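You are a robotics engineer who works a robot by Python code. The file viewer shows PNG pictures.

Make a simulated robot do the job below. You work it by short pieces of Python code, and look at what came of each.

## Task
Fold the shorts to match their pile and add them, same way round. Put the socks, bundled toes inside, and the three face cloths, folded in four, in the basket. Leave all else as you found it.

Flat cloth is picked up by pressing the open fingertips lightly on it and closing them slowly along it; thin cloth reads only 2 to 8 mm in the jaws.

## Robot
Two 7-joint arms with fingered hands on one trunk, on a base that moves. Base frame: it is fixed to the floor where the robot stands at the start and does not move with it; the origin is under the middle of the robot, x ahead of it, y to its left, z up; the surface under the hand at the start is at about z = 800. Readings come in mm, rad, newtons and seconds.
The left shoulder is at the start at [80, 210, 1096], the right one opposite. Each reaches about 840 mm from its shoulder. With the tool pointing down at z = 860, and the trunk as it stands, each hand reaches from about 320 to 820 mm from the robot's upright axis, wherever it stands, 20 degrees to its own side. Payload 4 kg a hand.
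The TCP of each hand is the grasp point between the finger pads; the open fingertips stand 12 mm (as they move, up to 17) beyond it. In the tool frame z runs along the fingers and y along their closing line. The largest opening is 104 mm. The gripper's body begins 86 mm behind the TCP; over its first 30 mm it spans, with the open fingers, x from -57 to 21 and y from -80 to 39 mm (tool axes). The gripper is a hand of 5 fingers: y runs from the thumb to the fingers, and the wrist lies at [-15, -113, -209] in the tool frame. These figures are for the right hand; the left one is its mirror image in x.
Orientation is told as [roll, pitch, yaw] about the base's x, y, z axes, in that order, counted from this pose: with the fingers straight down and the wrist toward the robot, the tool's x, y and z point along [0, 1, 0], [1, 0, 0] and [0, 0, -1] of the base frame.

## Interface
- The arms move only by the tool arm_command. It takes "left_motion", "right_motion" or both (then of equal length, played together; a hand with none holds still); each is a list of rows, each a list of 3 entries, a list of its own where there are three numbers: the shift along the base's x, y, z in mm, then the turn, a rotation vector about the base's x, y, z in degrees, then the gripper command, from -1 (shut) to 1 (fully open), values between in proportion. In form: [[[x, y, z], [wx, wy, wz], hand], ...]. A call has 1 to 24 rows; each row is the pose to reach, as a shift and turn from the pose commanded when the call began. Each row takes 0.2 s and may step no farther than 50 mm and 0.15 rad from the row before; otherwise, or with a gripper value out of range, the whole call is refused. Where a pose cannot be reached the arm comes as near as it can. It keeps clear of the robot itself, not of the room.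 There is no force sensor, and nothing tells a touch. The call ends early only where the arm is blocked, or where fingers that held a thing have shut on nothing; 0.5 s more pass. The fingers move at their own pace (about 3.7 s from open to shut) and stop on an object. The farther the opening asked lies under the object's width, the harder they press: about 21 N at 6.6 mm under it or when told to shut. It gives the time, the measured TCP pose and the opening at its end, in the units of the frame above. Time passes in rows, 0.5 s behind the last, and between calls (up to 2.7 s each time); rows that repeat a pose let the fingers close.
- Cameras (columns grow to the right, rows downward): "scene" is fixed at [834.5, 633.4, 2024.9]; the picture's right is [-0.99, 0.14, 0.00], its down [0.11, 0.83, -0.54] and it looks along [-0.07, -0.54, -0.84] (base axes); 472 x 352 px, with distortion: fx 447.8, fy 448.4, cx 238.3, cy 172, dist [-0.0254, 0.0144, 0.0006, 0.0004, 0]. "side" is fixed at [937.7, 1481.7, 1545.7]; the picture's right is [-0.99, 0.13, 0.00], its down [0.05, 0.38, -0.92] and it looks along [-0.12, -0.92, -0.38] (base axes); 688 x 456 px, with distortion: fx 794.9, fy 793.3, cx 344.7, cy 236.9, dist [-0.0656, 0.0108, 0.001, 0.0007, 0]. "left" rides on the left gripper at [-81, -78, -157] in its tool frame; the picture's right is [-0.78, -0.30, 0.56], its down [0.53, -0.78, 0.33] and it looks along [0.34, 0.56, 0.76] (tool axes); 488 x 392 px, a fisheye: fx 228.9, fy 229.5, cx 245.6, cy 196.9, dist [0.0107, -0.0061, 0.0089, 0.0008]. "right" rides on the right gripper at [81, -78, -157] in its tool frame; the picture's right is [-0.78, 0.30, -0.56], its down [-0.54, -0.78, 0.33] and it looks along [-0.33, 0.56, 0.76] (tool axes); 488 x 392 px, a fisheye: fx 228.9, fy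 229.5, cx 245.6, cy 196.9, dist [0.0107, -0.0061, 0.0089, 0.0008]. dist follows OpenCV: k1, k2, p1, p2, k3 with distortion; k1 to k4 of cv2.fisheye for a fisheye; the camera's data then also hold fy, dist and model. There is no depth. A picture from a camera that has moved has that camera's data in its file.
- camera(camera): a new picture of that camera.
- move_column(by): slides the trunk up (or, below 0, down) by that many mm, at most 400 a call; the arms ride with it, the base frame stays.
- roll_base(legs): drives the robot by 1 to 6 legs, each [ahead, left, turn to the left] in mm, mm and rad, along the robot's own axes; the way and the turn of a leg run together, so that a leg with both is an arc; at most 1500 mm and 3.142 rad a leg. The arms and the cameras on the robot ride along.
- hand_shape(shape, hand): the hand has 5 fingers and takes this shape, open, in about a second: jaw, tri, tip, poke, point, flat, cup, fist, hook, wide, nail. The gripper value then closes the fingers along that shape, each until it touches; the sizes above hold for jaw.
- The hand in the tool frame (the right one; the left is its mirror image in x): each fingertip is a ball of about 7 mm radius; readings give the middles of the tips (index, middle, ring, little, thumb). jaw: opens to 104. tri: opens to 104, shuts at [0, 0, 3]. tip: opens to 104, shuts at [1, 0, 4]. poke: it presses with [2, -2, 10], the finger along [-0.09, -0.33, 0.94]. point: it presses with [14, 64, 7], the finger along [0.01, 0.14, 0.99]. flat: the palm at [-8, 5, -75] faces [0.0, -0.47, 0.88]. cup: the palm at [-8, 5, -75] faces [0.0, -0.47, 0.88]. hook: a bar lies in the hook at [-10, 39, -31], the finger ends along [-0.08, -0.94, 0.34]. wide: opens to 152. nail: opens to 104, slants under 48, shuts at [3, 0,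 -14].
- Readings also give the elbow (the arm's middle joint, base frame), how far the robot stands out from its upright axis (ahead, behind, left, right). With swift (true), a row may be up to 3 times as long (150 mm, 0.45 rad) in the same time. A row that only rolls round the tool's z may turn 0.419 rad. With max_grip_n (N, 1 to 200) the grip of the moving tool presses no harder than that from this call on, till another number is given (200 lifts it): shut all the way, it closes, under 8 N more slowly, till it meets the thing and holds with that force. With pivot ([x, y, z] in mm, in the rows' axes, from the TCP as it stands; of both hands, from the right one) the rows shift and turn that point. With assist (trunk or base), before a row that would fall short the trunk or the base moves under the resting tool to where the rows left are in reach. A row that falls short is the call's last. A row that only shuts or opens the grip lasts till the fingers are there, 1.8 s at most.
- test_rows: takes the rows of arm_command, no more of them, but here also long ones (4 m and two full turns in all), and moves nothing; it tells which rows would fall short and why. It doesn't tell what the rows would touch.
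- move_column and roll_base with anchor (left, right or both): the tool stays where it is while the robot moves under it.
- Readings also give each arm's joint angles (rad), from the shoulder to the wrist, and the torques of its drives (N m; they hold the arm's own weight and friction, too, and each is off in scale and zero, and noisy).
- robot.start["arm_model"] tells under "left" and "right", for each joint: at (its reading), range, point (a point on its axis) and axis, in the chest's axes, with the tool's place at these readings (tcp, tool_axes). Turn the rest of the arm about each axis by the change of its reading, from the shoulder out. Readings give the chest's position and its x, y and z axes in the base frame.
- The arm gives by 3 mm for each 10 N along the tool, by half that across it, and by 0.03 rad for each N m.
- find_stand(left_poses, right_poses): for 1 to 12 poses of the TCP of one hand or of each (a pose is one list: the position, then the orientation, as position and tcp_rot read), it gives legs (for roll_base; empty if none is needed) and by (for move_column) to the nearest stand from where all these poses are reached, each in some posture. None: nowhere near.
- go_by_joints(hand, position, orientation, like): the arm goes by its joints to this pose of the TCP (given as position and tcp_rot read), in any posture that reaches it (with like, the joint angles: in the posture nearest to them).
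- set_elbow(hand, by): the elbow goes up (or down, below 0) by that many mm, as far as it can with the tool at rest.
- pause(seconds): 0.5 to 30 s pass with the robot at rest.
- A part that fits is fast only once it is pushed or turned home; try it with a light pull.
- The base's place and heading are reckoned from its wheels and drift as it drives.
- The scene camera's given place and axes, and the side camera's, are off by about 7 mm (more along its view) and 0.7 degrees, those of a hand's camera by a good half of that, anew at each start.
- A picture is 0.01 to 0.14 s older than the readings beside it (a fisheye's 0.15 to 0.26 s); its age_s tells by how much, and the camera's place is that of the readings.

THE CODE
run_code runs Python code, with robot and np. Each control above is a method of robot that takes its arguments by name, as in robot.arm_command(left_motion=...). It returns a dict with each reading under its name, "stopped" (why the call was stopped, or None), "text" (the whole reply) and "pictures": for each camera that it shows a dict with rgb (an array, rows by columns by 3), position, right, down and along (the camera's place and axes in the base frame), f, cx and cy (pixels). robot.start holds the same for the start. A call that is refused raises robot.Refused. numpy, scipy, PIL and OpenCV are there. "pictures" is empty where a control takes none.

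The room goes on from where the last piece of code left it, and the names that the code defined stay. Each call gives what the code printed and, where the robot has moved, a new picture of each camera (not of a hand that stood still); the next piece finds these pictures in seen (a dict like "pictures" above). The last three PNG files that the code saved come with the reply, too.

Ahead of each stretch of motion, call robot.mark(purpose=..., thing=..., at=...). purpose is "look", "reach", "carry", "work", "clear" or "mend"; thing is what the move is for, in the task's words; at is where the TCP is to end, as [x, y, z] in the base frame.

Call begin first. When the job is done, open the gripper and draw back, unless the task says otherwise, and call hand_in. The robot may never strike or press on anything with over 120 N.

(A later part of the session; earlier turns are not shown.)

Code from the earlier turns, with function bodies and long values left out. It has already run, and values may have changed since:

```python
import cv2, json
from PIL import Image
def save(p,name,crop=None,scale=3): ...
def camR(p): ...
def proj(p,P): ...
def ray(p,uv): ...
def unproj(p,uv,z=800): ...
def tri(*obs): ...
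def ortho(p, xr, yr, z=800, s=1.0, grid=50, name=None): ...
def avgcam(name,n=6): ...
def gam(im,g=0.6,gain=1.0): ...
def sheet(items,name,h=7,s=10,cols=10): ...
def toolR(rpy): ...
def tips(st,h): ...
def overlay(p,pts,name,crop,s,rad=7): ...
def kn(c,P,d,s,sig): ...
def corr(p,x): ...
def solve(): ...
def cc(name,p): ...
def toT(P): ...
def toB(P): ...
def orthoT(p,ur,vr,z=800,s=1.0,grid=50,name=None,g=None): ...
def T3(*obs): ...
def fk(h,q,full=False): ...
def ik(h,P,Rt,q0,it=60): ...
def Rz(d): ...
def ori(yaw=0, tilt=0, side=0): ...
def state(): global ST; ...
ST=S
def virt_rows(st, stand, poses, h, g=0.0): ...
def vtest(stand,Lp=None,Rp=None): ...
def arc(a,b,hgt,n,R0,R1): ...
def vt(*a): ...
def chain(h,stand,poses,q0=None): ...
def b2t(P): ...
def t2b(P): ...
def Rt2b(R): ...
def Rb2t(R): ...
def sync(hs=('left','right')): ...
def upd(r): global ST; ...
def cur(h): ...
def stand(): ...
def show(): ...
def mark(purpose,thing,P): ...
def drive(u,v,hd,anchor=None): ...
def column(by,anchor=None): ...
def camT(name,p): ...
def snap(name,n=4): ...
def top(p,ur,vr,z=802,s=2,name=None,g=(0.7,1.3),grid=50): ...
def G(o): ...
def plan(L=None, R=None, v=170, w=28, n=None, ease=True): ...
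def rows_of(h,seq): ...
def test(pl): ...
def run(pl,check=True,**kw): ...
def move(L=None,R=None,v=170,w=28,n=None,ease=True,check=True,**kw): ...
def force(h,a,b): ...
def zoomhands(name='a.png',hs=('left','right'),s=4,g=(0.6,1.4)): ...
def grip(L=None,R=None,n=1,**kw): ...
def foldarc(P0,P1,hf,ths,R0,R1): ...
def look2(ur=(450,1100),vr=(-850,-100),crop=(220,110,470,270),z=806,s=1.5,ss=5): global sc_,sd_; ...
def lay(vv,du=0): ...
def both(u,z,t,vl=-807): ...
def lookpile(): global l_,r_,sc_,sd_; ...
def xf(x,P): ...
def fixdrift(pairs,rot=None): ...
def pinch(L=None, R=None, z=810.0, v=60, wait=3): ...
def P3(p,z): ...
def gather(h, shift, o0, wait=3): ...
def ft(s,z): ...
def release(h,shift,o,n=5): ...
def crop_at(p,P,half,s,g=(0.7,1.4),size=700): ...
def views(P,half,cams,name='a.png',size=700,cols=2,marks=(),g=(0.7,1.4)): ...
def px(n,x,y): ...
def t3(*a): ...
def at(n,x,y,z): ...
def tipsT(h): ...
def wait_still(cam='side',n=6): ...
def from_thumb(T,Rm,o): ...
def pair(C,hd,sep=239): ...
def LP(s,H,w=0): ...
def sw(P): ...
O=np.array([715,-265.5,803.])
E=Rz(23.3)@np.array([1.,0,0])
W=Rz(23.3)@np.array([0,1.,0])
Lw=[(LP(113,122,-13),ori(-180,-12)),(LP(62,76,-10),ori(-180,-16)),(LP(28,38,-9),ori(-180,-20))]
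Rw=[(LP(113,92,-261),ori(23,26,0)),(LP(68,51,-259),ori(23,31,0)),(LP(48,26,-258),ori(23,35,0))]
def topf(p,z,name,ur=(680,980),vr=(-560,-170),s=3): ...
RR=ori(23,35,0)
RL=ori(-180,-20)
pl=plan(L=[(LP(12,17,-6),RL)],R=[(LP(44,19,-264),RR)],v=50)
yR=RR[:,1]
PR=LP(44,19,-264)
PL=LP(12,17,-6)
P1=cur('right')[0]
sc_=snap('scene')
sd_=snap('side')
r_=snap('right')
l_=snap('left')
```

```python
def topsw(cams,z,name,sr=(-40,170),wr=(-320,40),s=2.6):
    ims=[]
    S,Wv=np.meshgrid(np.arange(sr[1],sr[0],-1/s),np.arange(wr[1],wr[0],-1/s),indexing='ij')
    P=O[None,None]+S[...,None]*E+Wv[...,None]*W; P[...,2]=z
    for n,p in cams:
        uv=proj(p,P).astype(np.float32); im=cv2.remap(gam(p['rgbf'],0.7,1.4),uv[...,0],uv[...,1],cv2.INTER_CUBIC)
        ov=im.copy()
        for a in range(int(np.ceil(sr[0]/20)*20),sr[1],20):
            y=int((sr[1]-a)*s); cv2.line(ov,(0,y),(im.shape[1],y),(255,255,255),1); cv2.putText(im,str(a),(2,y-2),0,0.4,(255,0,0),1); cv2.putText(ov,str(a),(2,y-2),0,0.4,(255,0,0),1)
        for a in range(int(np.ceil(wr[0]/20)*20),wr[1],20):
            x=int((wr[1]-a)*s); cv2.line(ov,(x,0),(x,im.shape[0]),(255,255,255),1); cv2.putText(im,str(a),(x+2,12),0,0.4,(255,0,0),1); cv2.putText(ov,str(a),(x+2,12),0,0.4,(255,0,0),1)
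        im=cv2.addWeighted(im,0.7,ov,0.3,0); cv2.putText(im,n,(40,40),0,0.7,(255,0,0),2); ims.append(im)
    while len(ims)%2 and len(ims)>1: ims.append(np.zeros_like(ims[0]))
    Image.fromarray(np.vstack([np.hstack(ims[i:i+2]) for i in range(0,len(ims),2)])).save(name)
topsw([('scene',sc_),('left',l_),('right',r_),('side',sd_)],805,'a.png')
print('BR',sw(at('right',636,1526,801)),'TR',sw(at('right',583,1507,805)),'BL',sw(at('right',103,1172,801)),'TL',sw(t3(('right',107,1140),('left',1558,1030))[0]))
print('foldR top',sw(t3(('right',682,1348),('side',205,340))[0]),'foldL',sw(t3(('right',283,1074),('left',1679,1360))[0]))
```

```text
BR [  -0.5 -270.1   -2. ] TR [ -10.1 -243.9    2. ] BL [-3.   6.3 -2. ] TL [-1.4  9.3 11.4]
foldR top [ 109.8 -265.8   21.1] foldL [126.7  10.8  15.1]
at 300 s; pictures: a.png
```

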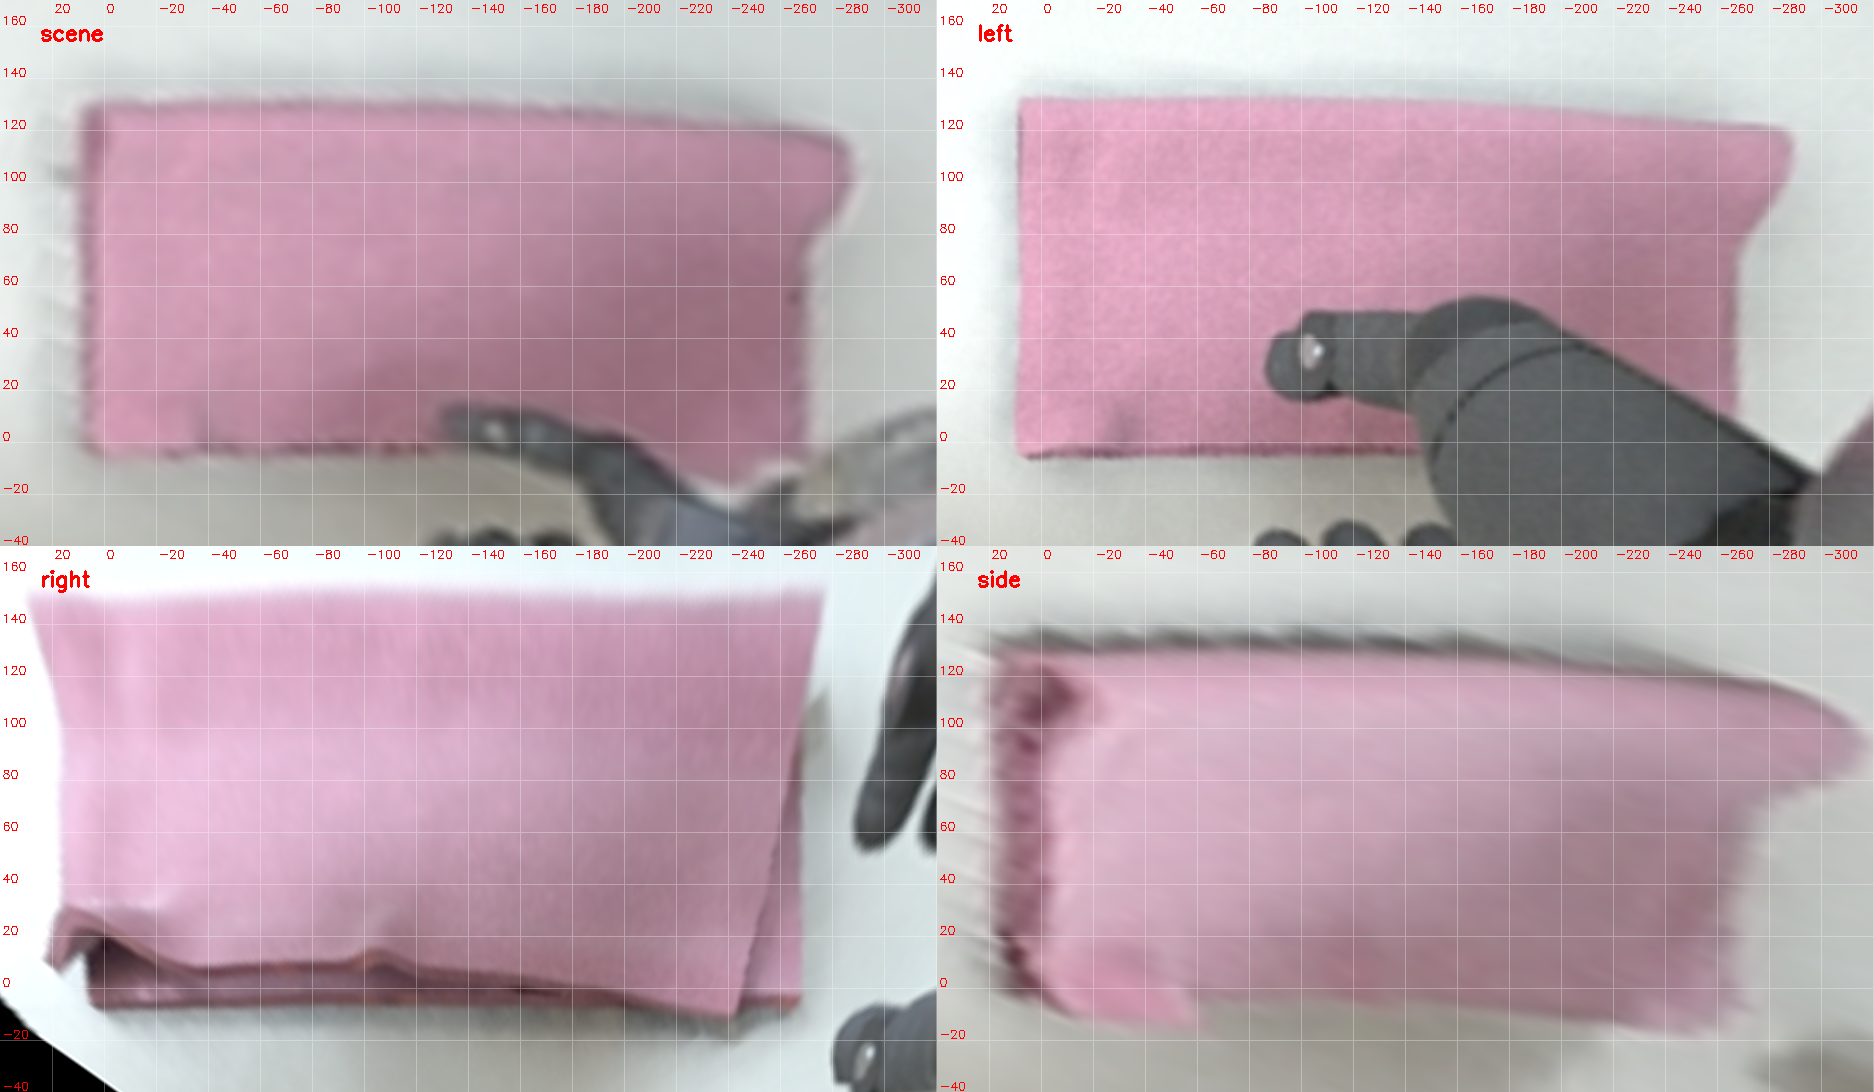

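```python
Rf=ori(23.3-90,-5)
Pg=LP(54,0,-256); Pg[2]=813.5
mark('reach','pink face cloth',Pg)
s0=dict(ST)
move(L=[(LP(55,100,-150),ori(-112,-6),32),(Pg+[0,0,45],ori(-72,-5),32),(Pg+[0,0,14],Rf,32),(Pg,Rf,32)],v=110,w=38); show()
print([sw(p) for p in tipsT('left')],tips(ST,'left')[:,2]-7)
sc_=snap('scene'); sd_=snap('side'); r_=snap('right'); l_=snap('left')
views(Pg,70,[('side',sd_),('scene',sc_),('right',r_),('left',l_)],'a.png',size=700,g=(0.7,1.3))
```

```text
left tcp [ 865.3 -479.7  814.3] err [-0.6 -0.5  0.8] open 31.4 elbow [ 663. -175. 1156.] q [ 0.01  1.4  -1.97  0.83  2.02 -0.64 -0.56] tq [ 1.01 13.69  2.88 -0.99 -0.01  0.38  0.27]
right tcp [ 777.6 -524.2  862.4] err [ 0.3 -0.3 -0.6] open 28.1 elbow [ 325. -554.  912.] q [ 1.16 -0.25 -1.02  1.96  0.44 -0.93 -0.73] tq [ 0.68 -0.51 -1.7   5.77  0.72  1.13  0.12]
stand [ 292.5 -417.1    1.1 1200.6] t 303.4
[array([  47.6, -278.2,    5.3]), array([  64.3, -278.5,    5.2]), array([  80.7, -278.8,    9.7]), array([  96.8, -282.1,   21.7]), array([  53.2, -232.7,   10.6])] [801.31 801.22 805.74 817.74 806.58]
at 303 s; pictures: scene, left, side, a.png
```

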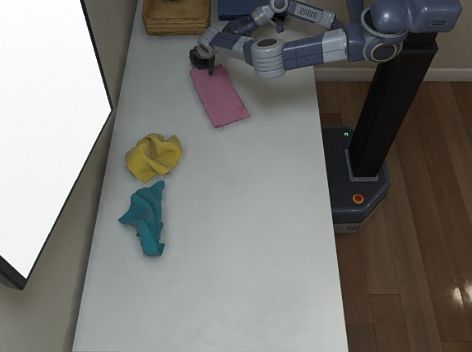

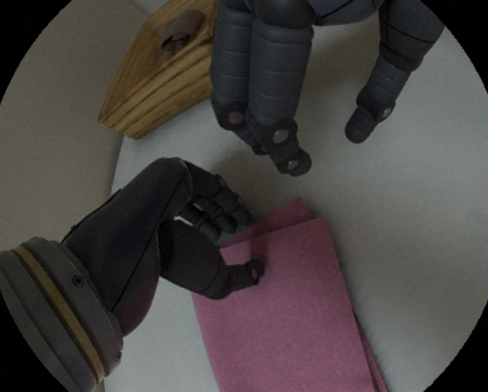

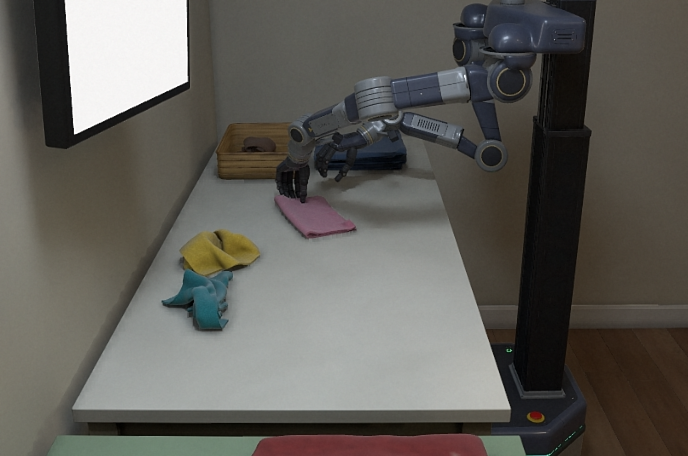

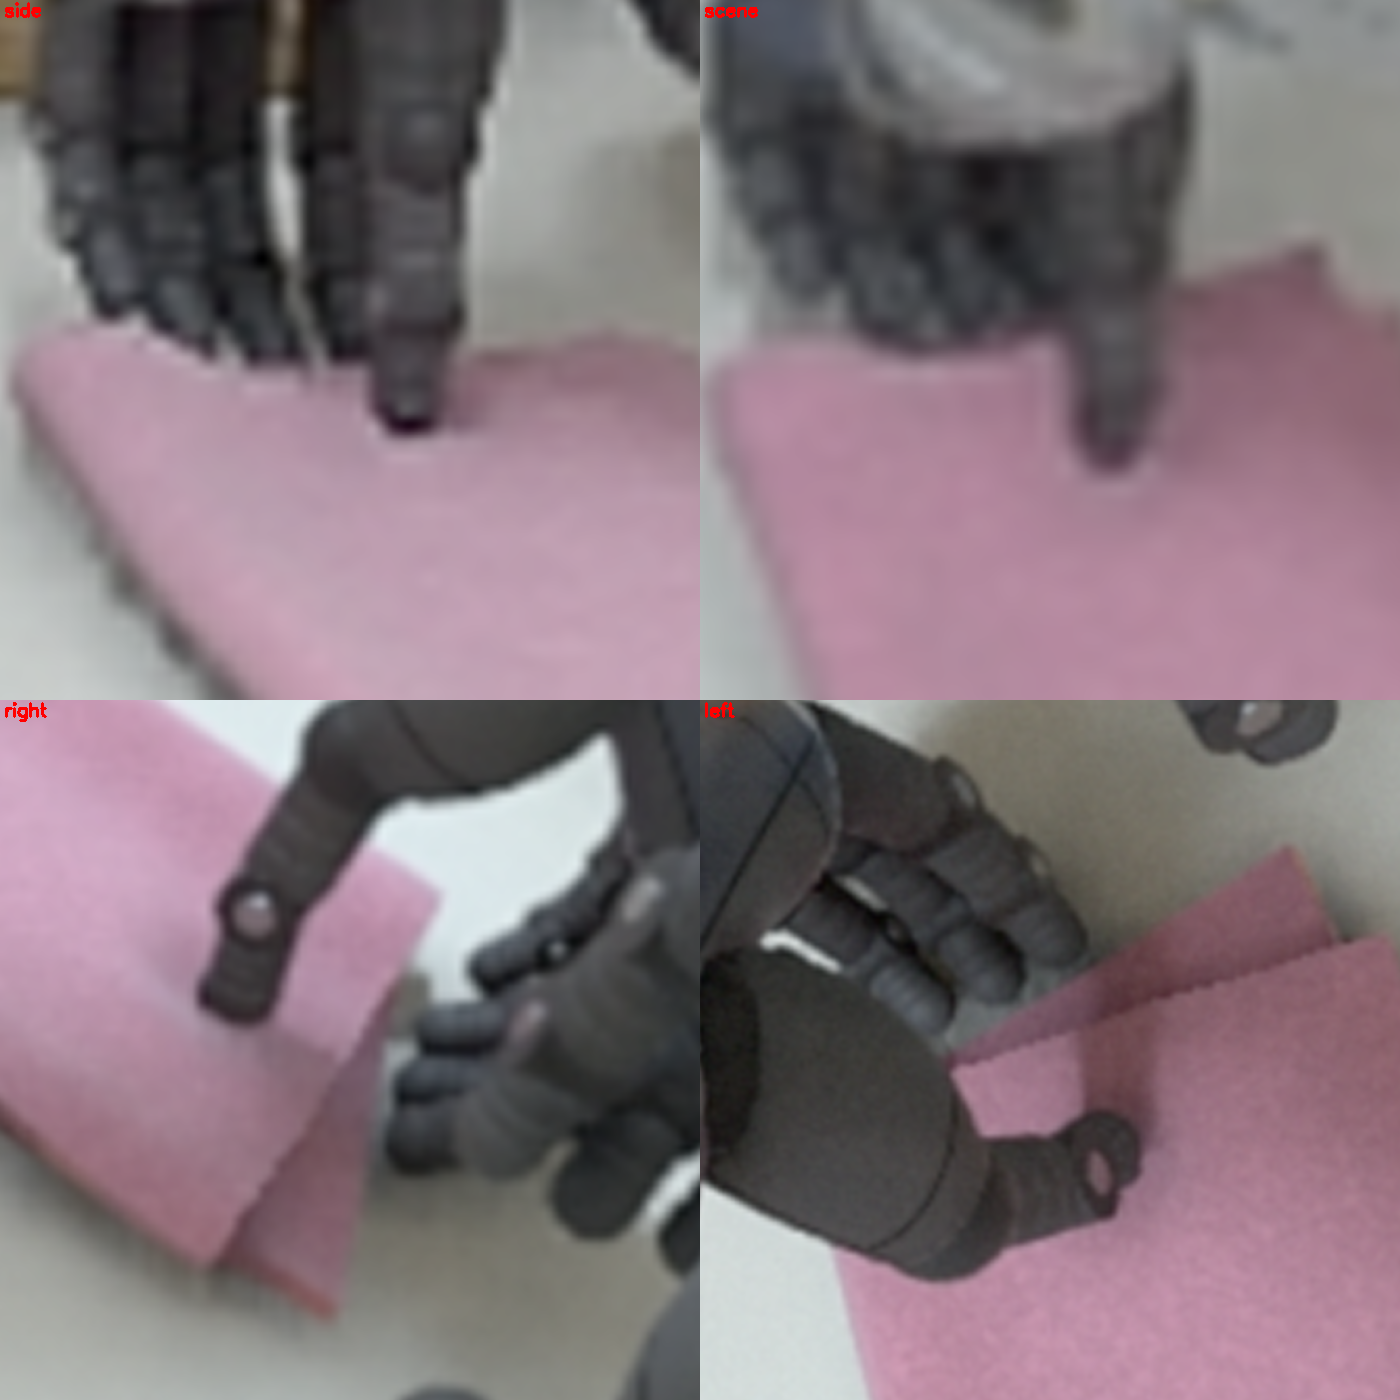

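```python
run({'left':gather('left',W*8,32,wait=2)},check=False); show()
sc_=snap('scene'); sd_=snap('side'); r_=snap('right'); l_=snap('left')
views(Pg,70,[('side',sd_),('scene',sc_),('right',r_),('left',l_)],'a.png',size=700,g=(0.6,1.3))
topsw([('scene',sc_),('right',r_)],803,'b.png')
```

```text
left tcp [ 862.1 -472.7  814.7] err [-0.6 -0.7  1.2] open 2.3 elbow [ 662. -166. 1158.] q [ 0.04  1.4  -1.98  0.87  2.01 -0.64 -0.55] tq [ 2.2  12.95  3.08 -1.28 -0.07  0.2   0.17]
right tcp [ 777.8 -524.4  862.3] err [ 0.5 -0.4 -0.7] open 28.1 elbow [ 325. -554.  912.] q [ 1.16 -0.25 -1.02  1.96  0.44 -0.93 -0.73] tq [ 0.54 -0.52 -1.6   5.86  0.74  1.04  0.15]
stand [ 292.5 -417.1    1.1 1200.6] t 306.2
at 306 s; pictures: scene, left, side, a.png, b.png
```

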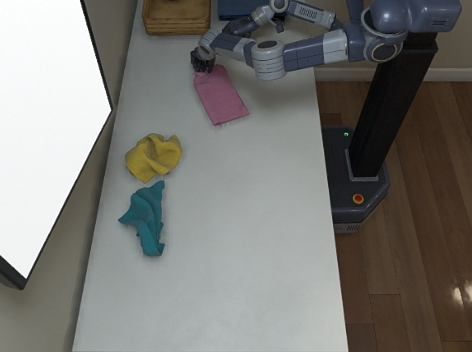

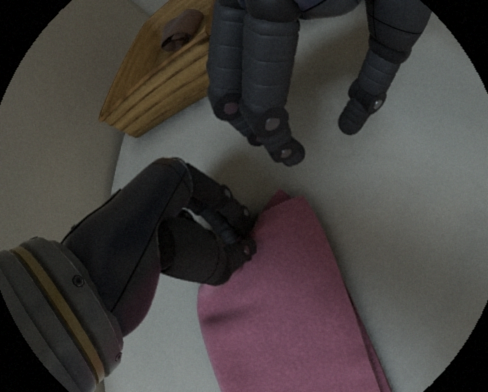

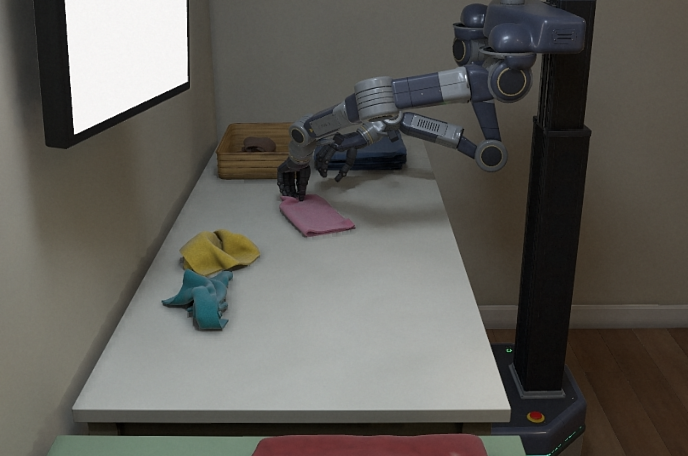

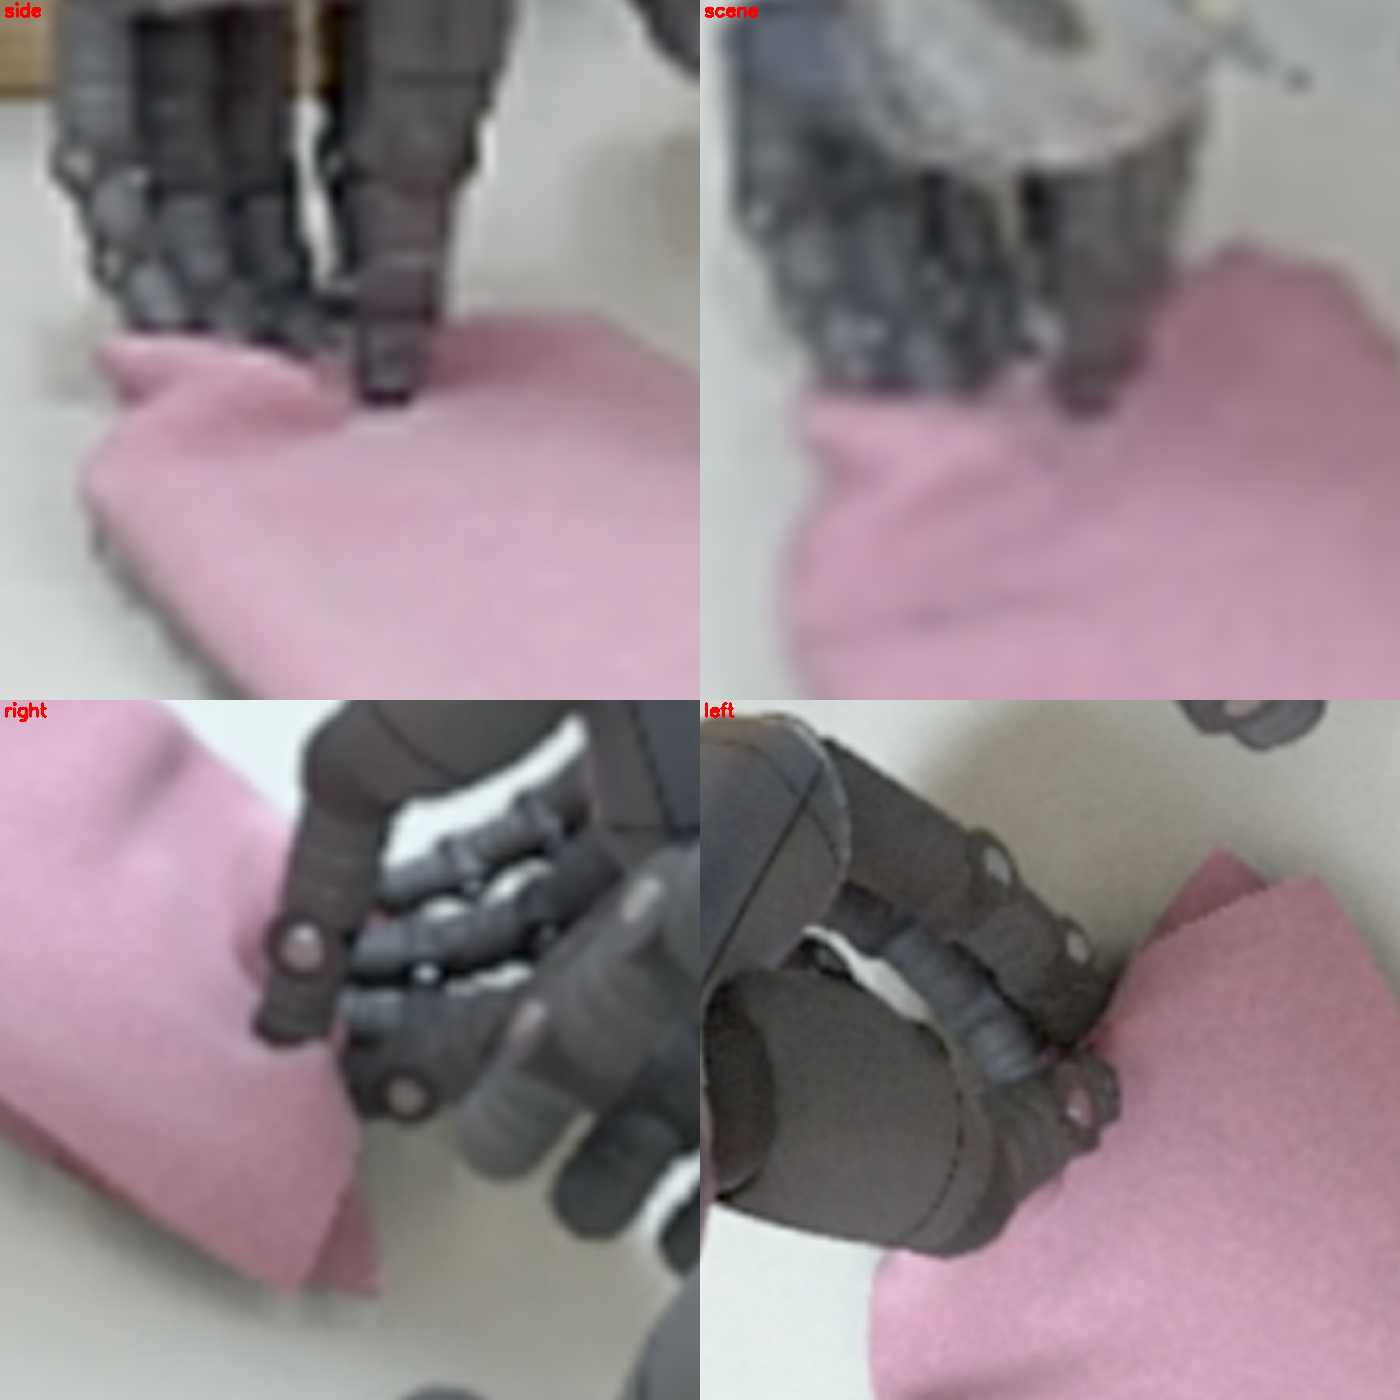

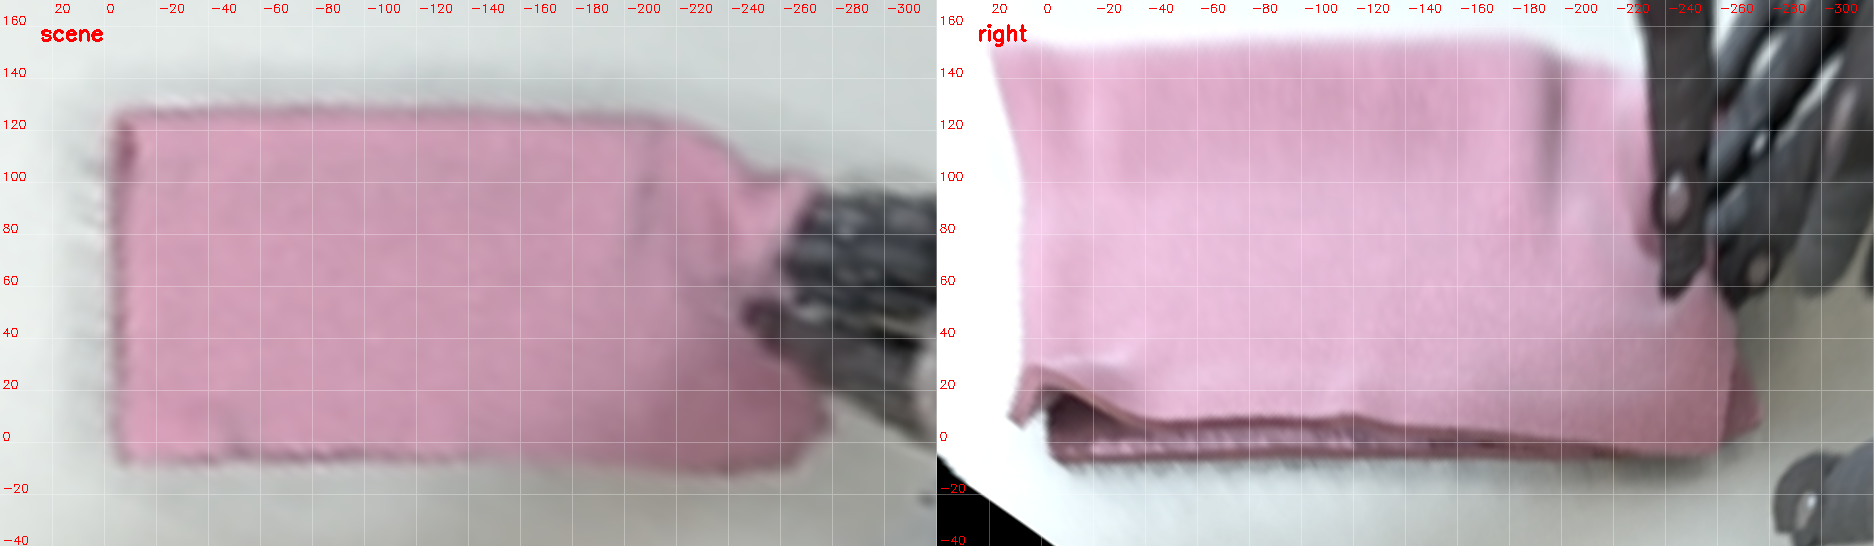

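```python
yf=23.3-90
mark('work','pink face cloth',LP(54,116,-140))
move(L=[(LP(54,36,-236),ori(yf,-5)),(LP(54,78,-190),ori(yf,3)),(LP(54,116,-140),ori(yf,14))],v=80); show()
sc_=snap('scene'); sd_=snap('side'); r_=snap('right'); l_=snap('left')
views(LP(55,40,-110),150,[('side',sd_),('scene',sc_),('right',r_),('left',l_)],'a.png',size=800,g=(0.6,1.3))
topsw([('scene',sc_),('right',r_)],803,'b.png')
```

```text
left tcp [ 819.4 -372.1  918.9] err [-0.5  0.6 -0.1] open 2.0 elbow [ 582.    5. 1173.] q [ 0.68  1.47 -1.83  1.49  2.05 -0.51 -0.73] tq [ 1.13 12.14  5.42  0.28  0.33  0.68  0.33]
right tcp [ 777.6 -524.   862.4] err [ 0.2 -0.1 -0.6] open 28.1 elbow [ 326. -556.  909.] q [ 1.16 -0.24 -1.02  1.97  0.44 -0.94 -0.72] tq [ 0.66 -0.65 -1.71  6.22  0.73  1.05  0.13]
stand [ 292.5 -417.1    1.1 1197.8] t 309.0
at 309 s; pictures: scene, left, side, a.png, b.png
```

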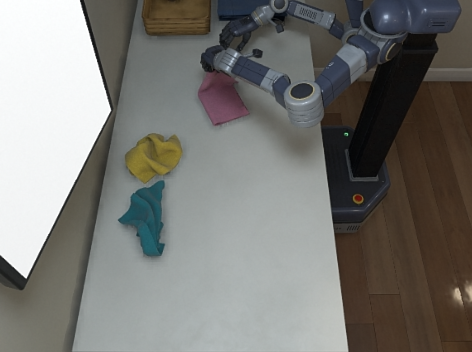

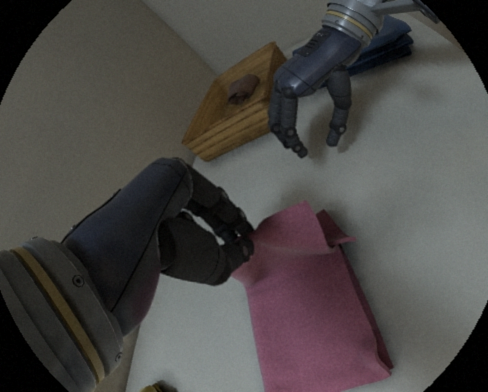

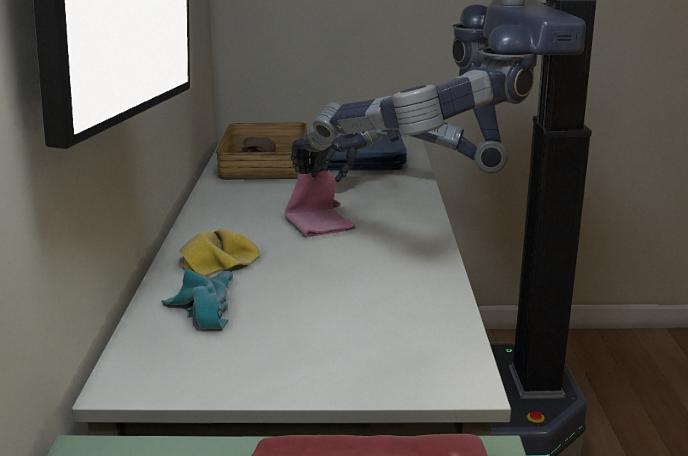

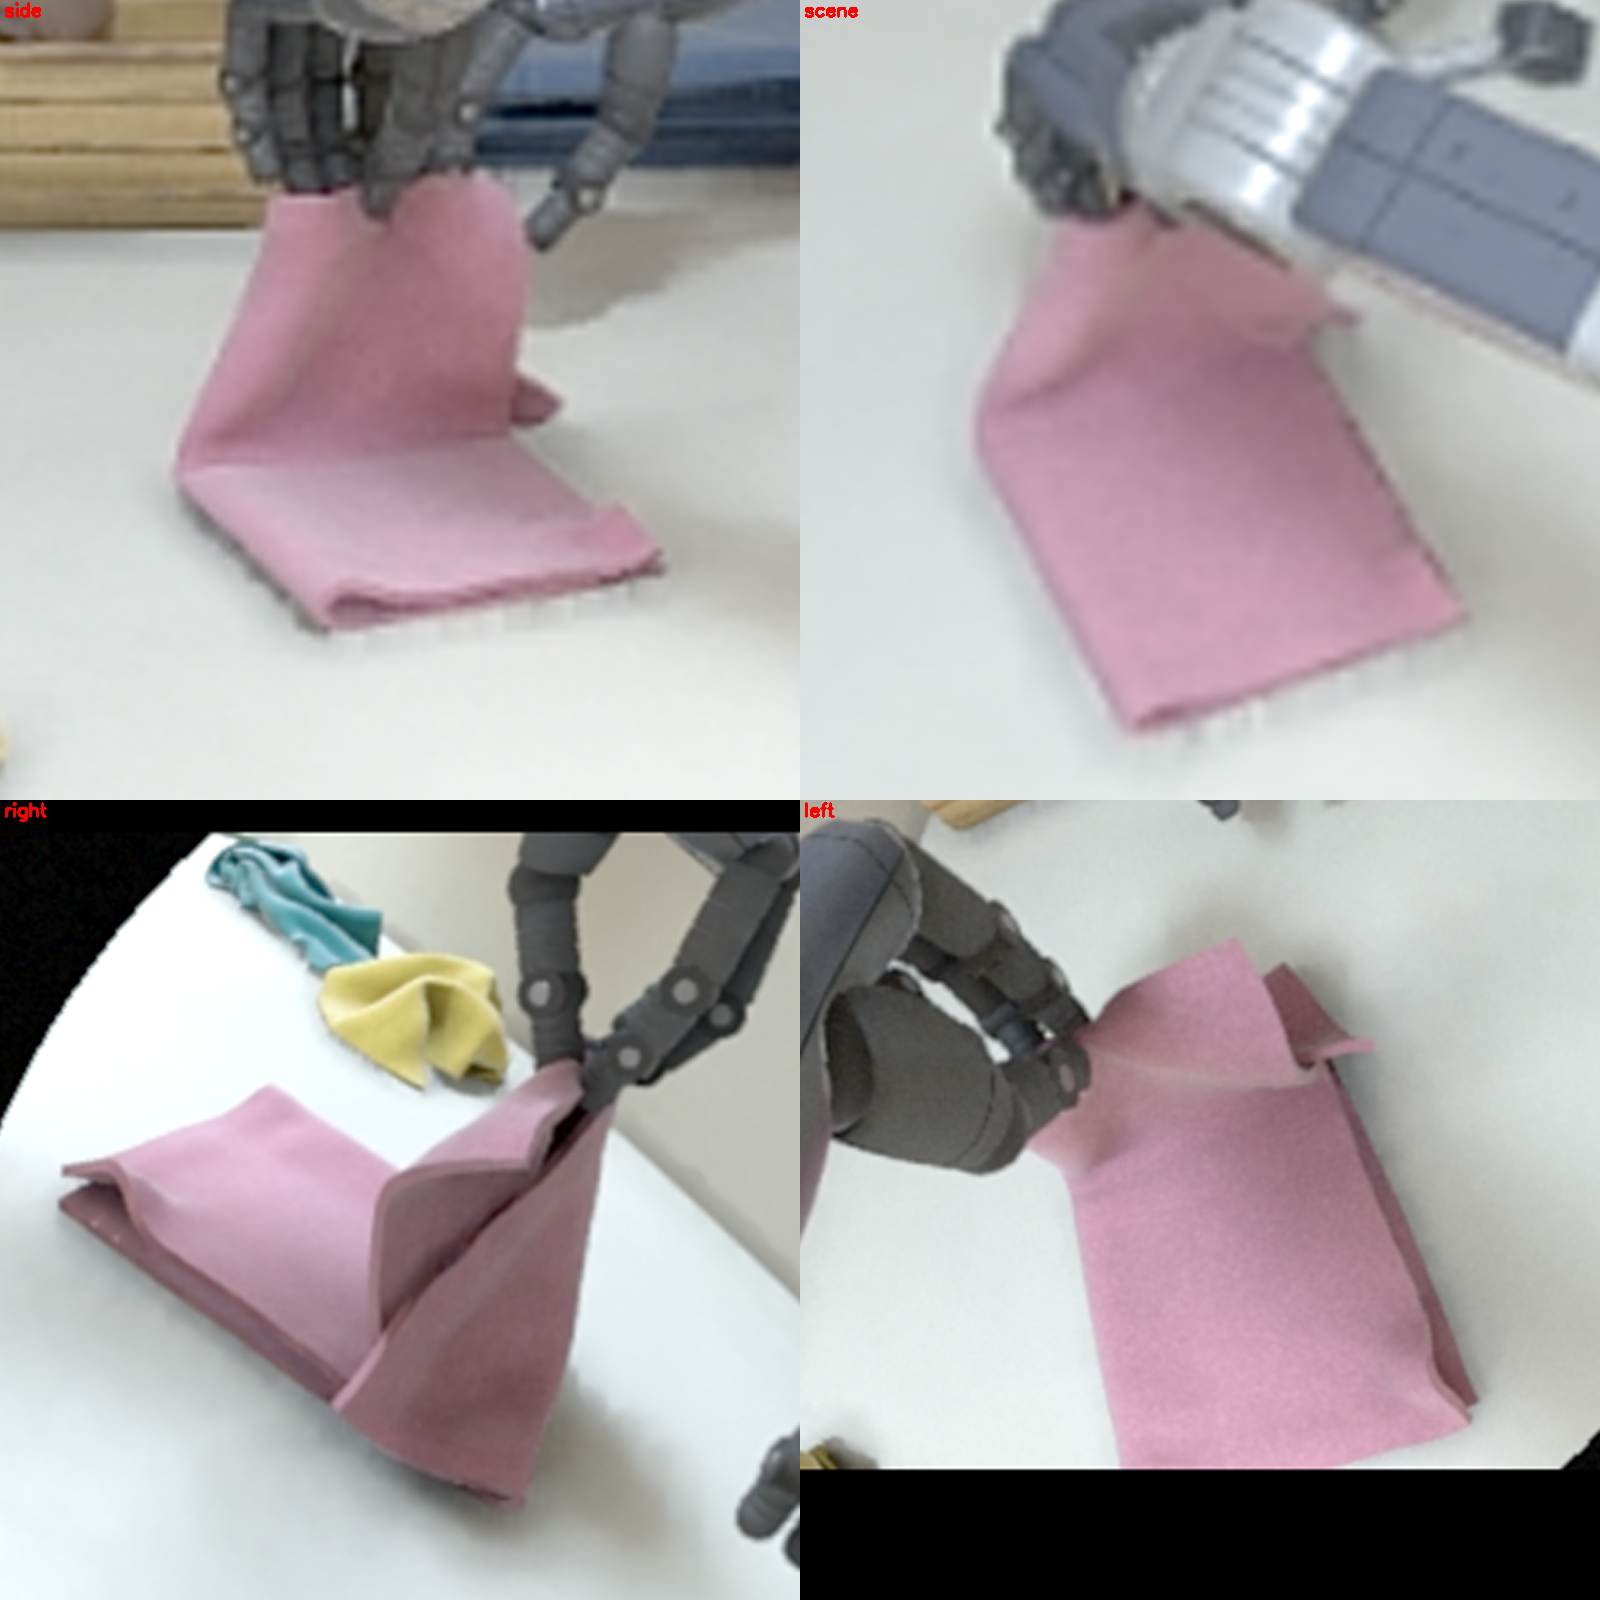

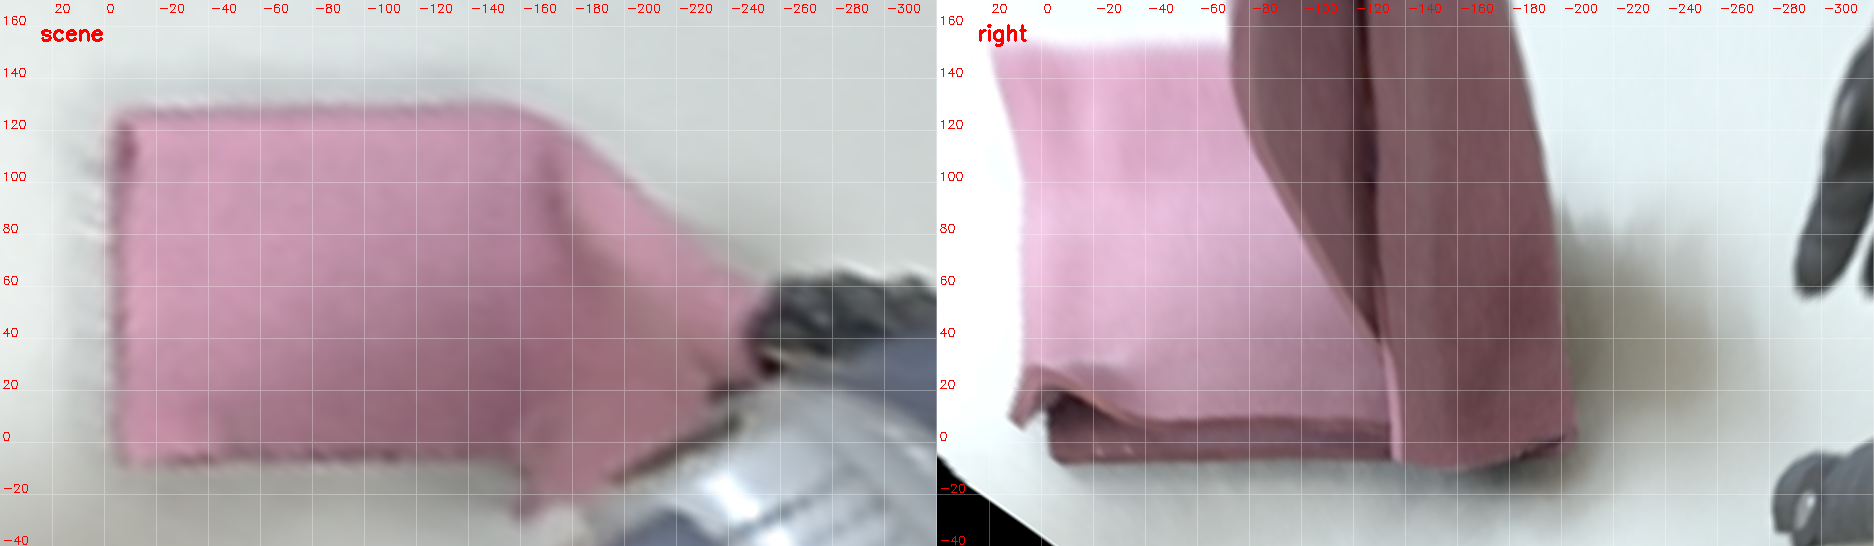

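```python
print('corner',t3(('side',563,403),('scene',1360,320),('right',332,1405),('left',1374,1046)),sw(t3(('side',563,403),('scene',1360,320),('right',332,1405),('left',1374,1046))[0]))
mark('mend','pink face cloth',LP(58,52,-238))
move(L=[(LP(58,100,-185),ori(yf,5)),(LP(58,58,-232),ori(yf,-8))],v=90); show()
sc_=snap('scene'); sd_=snap('side'); r_=snap('right'); l_=snap('left')
views(LP(45,20,-200),120,[('side',sd_),('scene',sc_),('right',r_),('left',l_)],'a.png',size=750,g=(0.6,1.3))
```

```text
corner (array([ 749.1, -405.1,  820.6]), [0.8, 1.3, 1.1, 0.5]) [ -23.9 -141.7   17.6]
left tcp [ 858.8 -456.1  860.6] err [-1.2 -0.4 -0.4] open 2.0 elbow [ 663. -155. 1197.] q [ 0.08  1.53 -2.    0.96  2.04 -0.73 -0.48] tq [ 2.   15.39  3.84 -1.05  0.12  0.61  0.33]
right tcp [ 777.7 -524.6  862.3] err [ 0.3 -0.7 -0.7] open 28.1 elbow [ 325. -554.  912.] q [ 1.16 -0.25 -1.02  1.96  0.44 -0.94 -0.73] tq [ 0.36 -1.06 -1.72  6.23  0.81  0.98  0.08]
stand [ 292.5 -417.1    1.1 1199.9] t 311.2
at 311 s; pictures: scene, left, side, a.png
```

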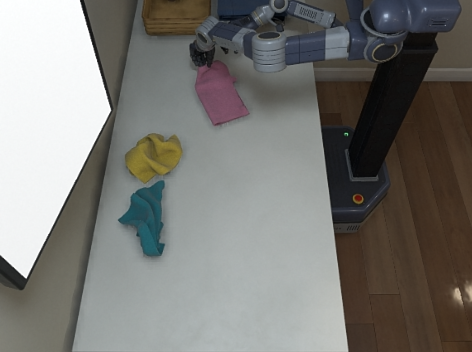

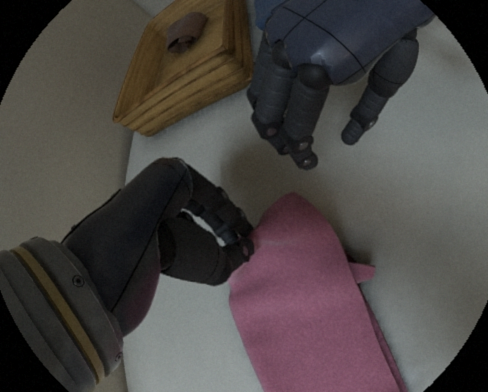

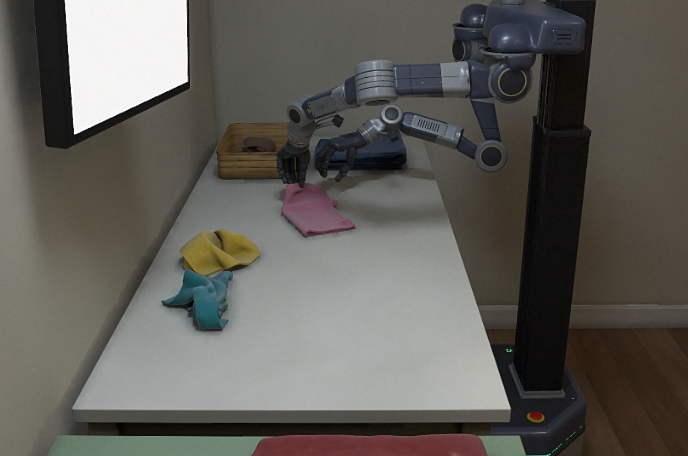

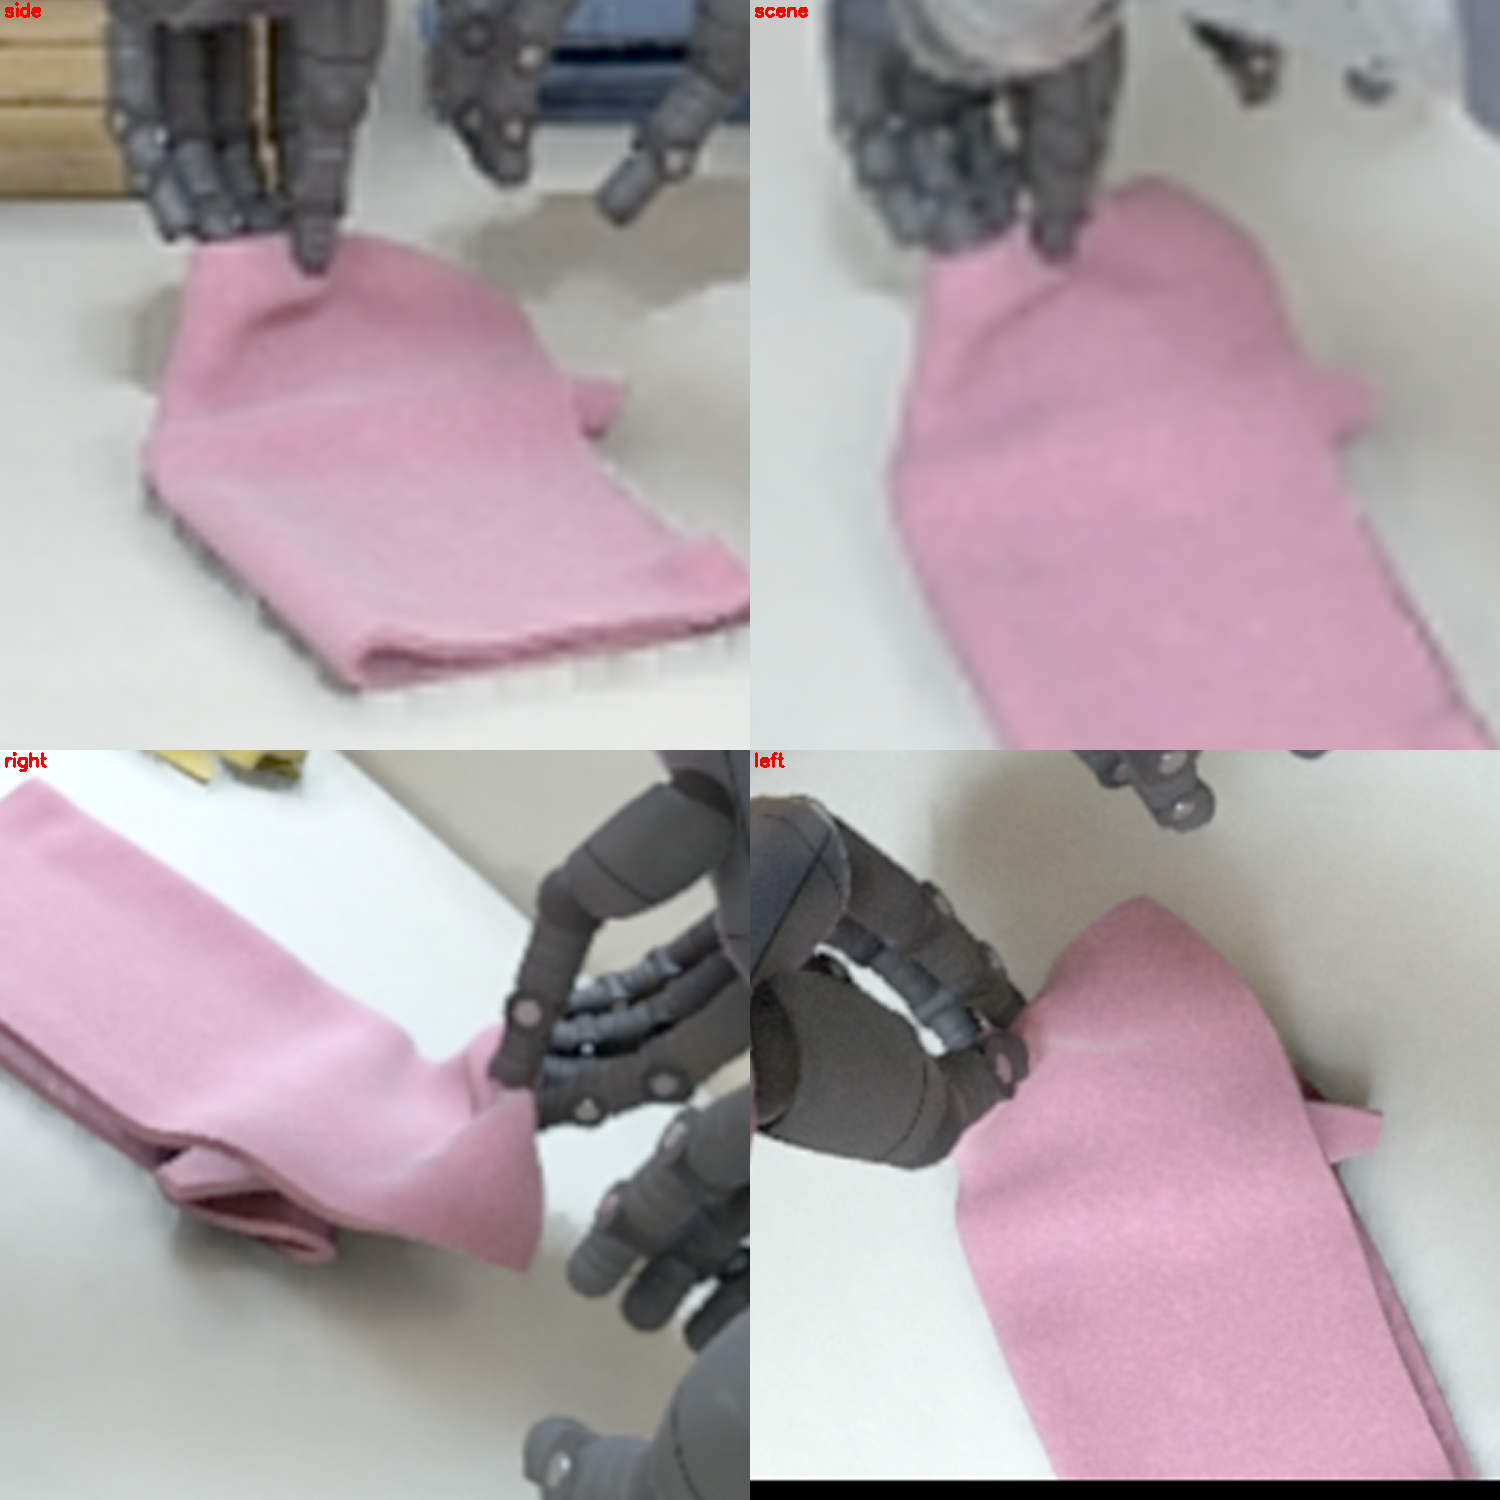

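```python
sc_=snap('scene',8); sd_=snap('side',8); r_=snap('right',8); l_=snap('left',8)
views(LP(-10,12,-165),50,[('side',sd_),('scene',sc_),('right',r_),('left',l_)],'a.png',size=800,g=(0.55,1.4))
```

```text
at 311 s; pictures: a.png
```

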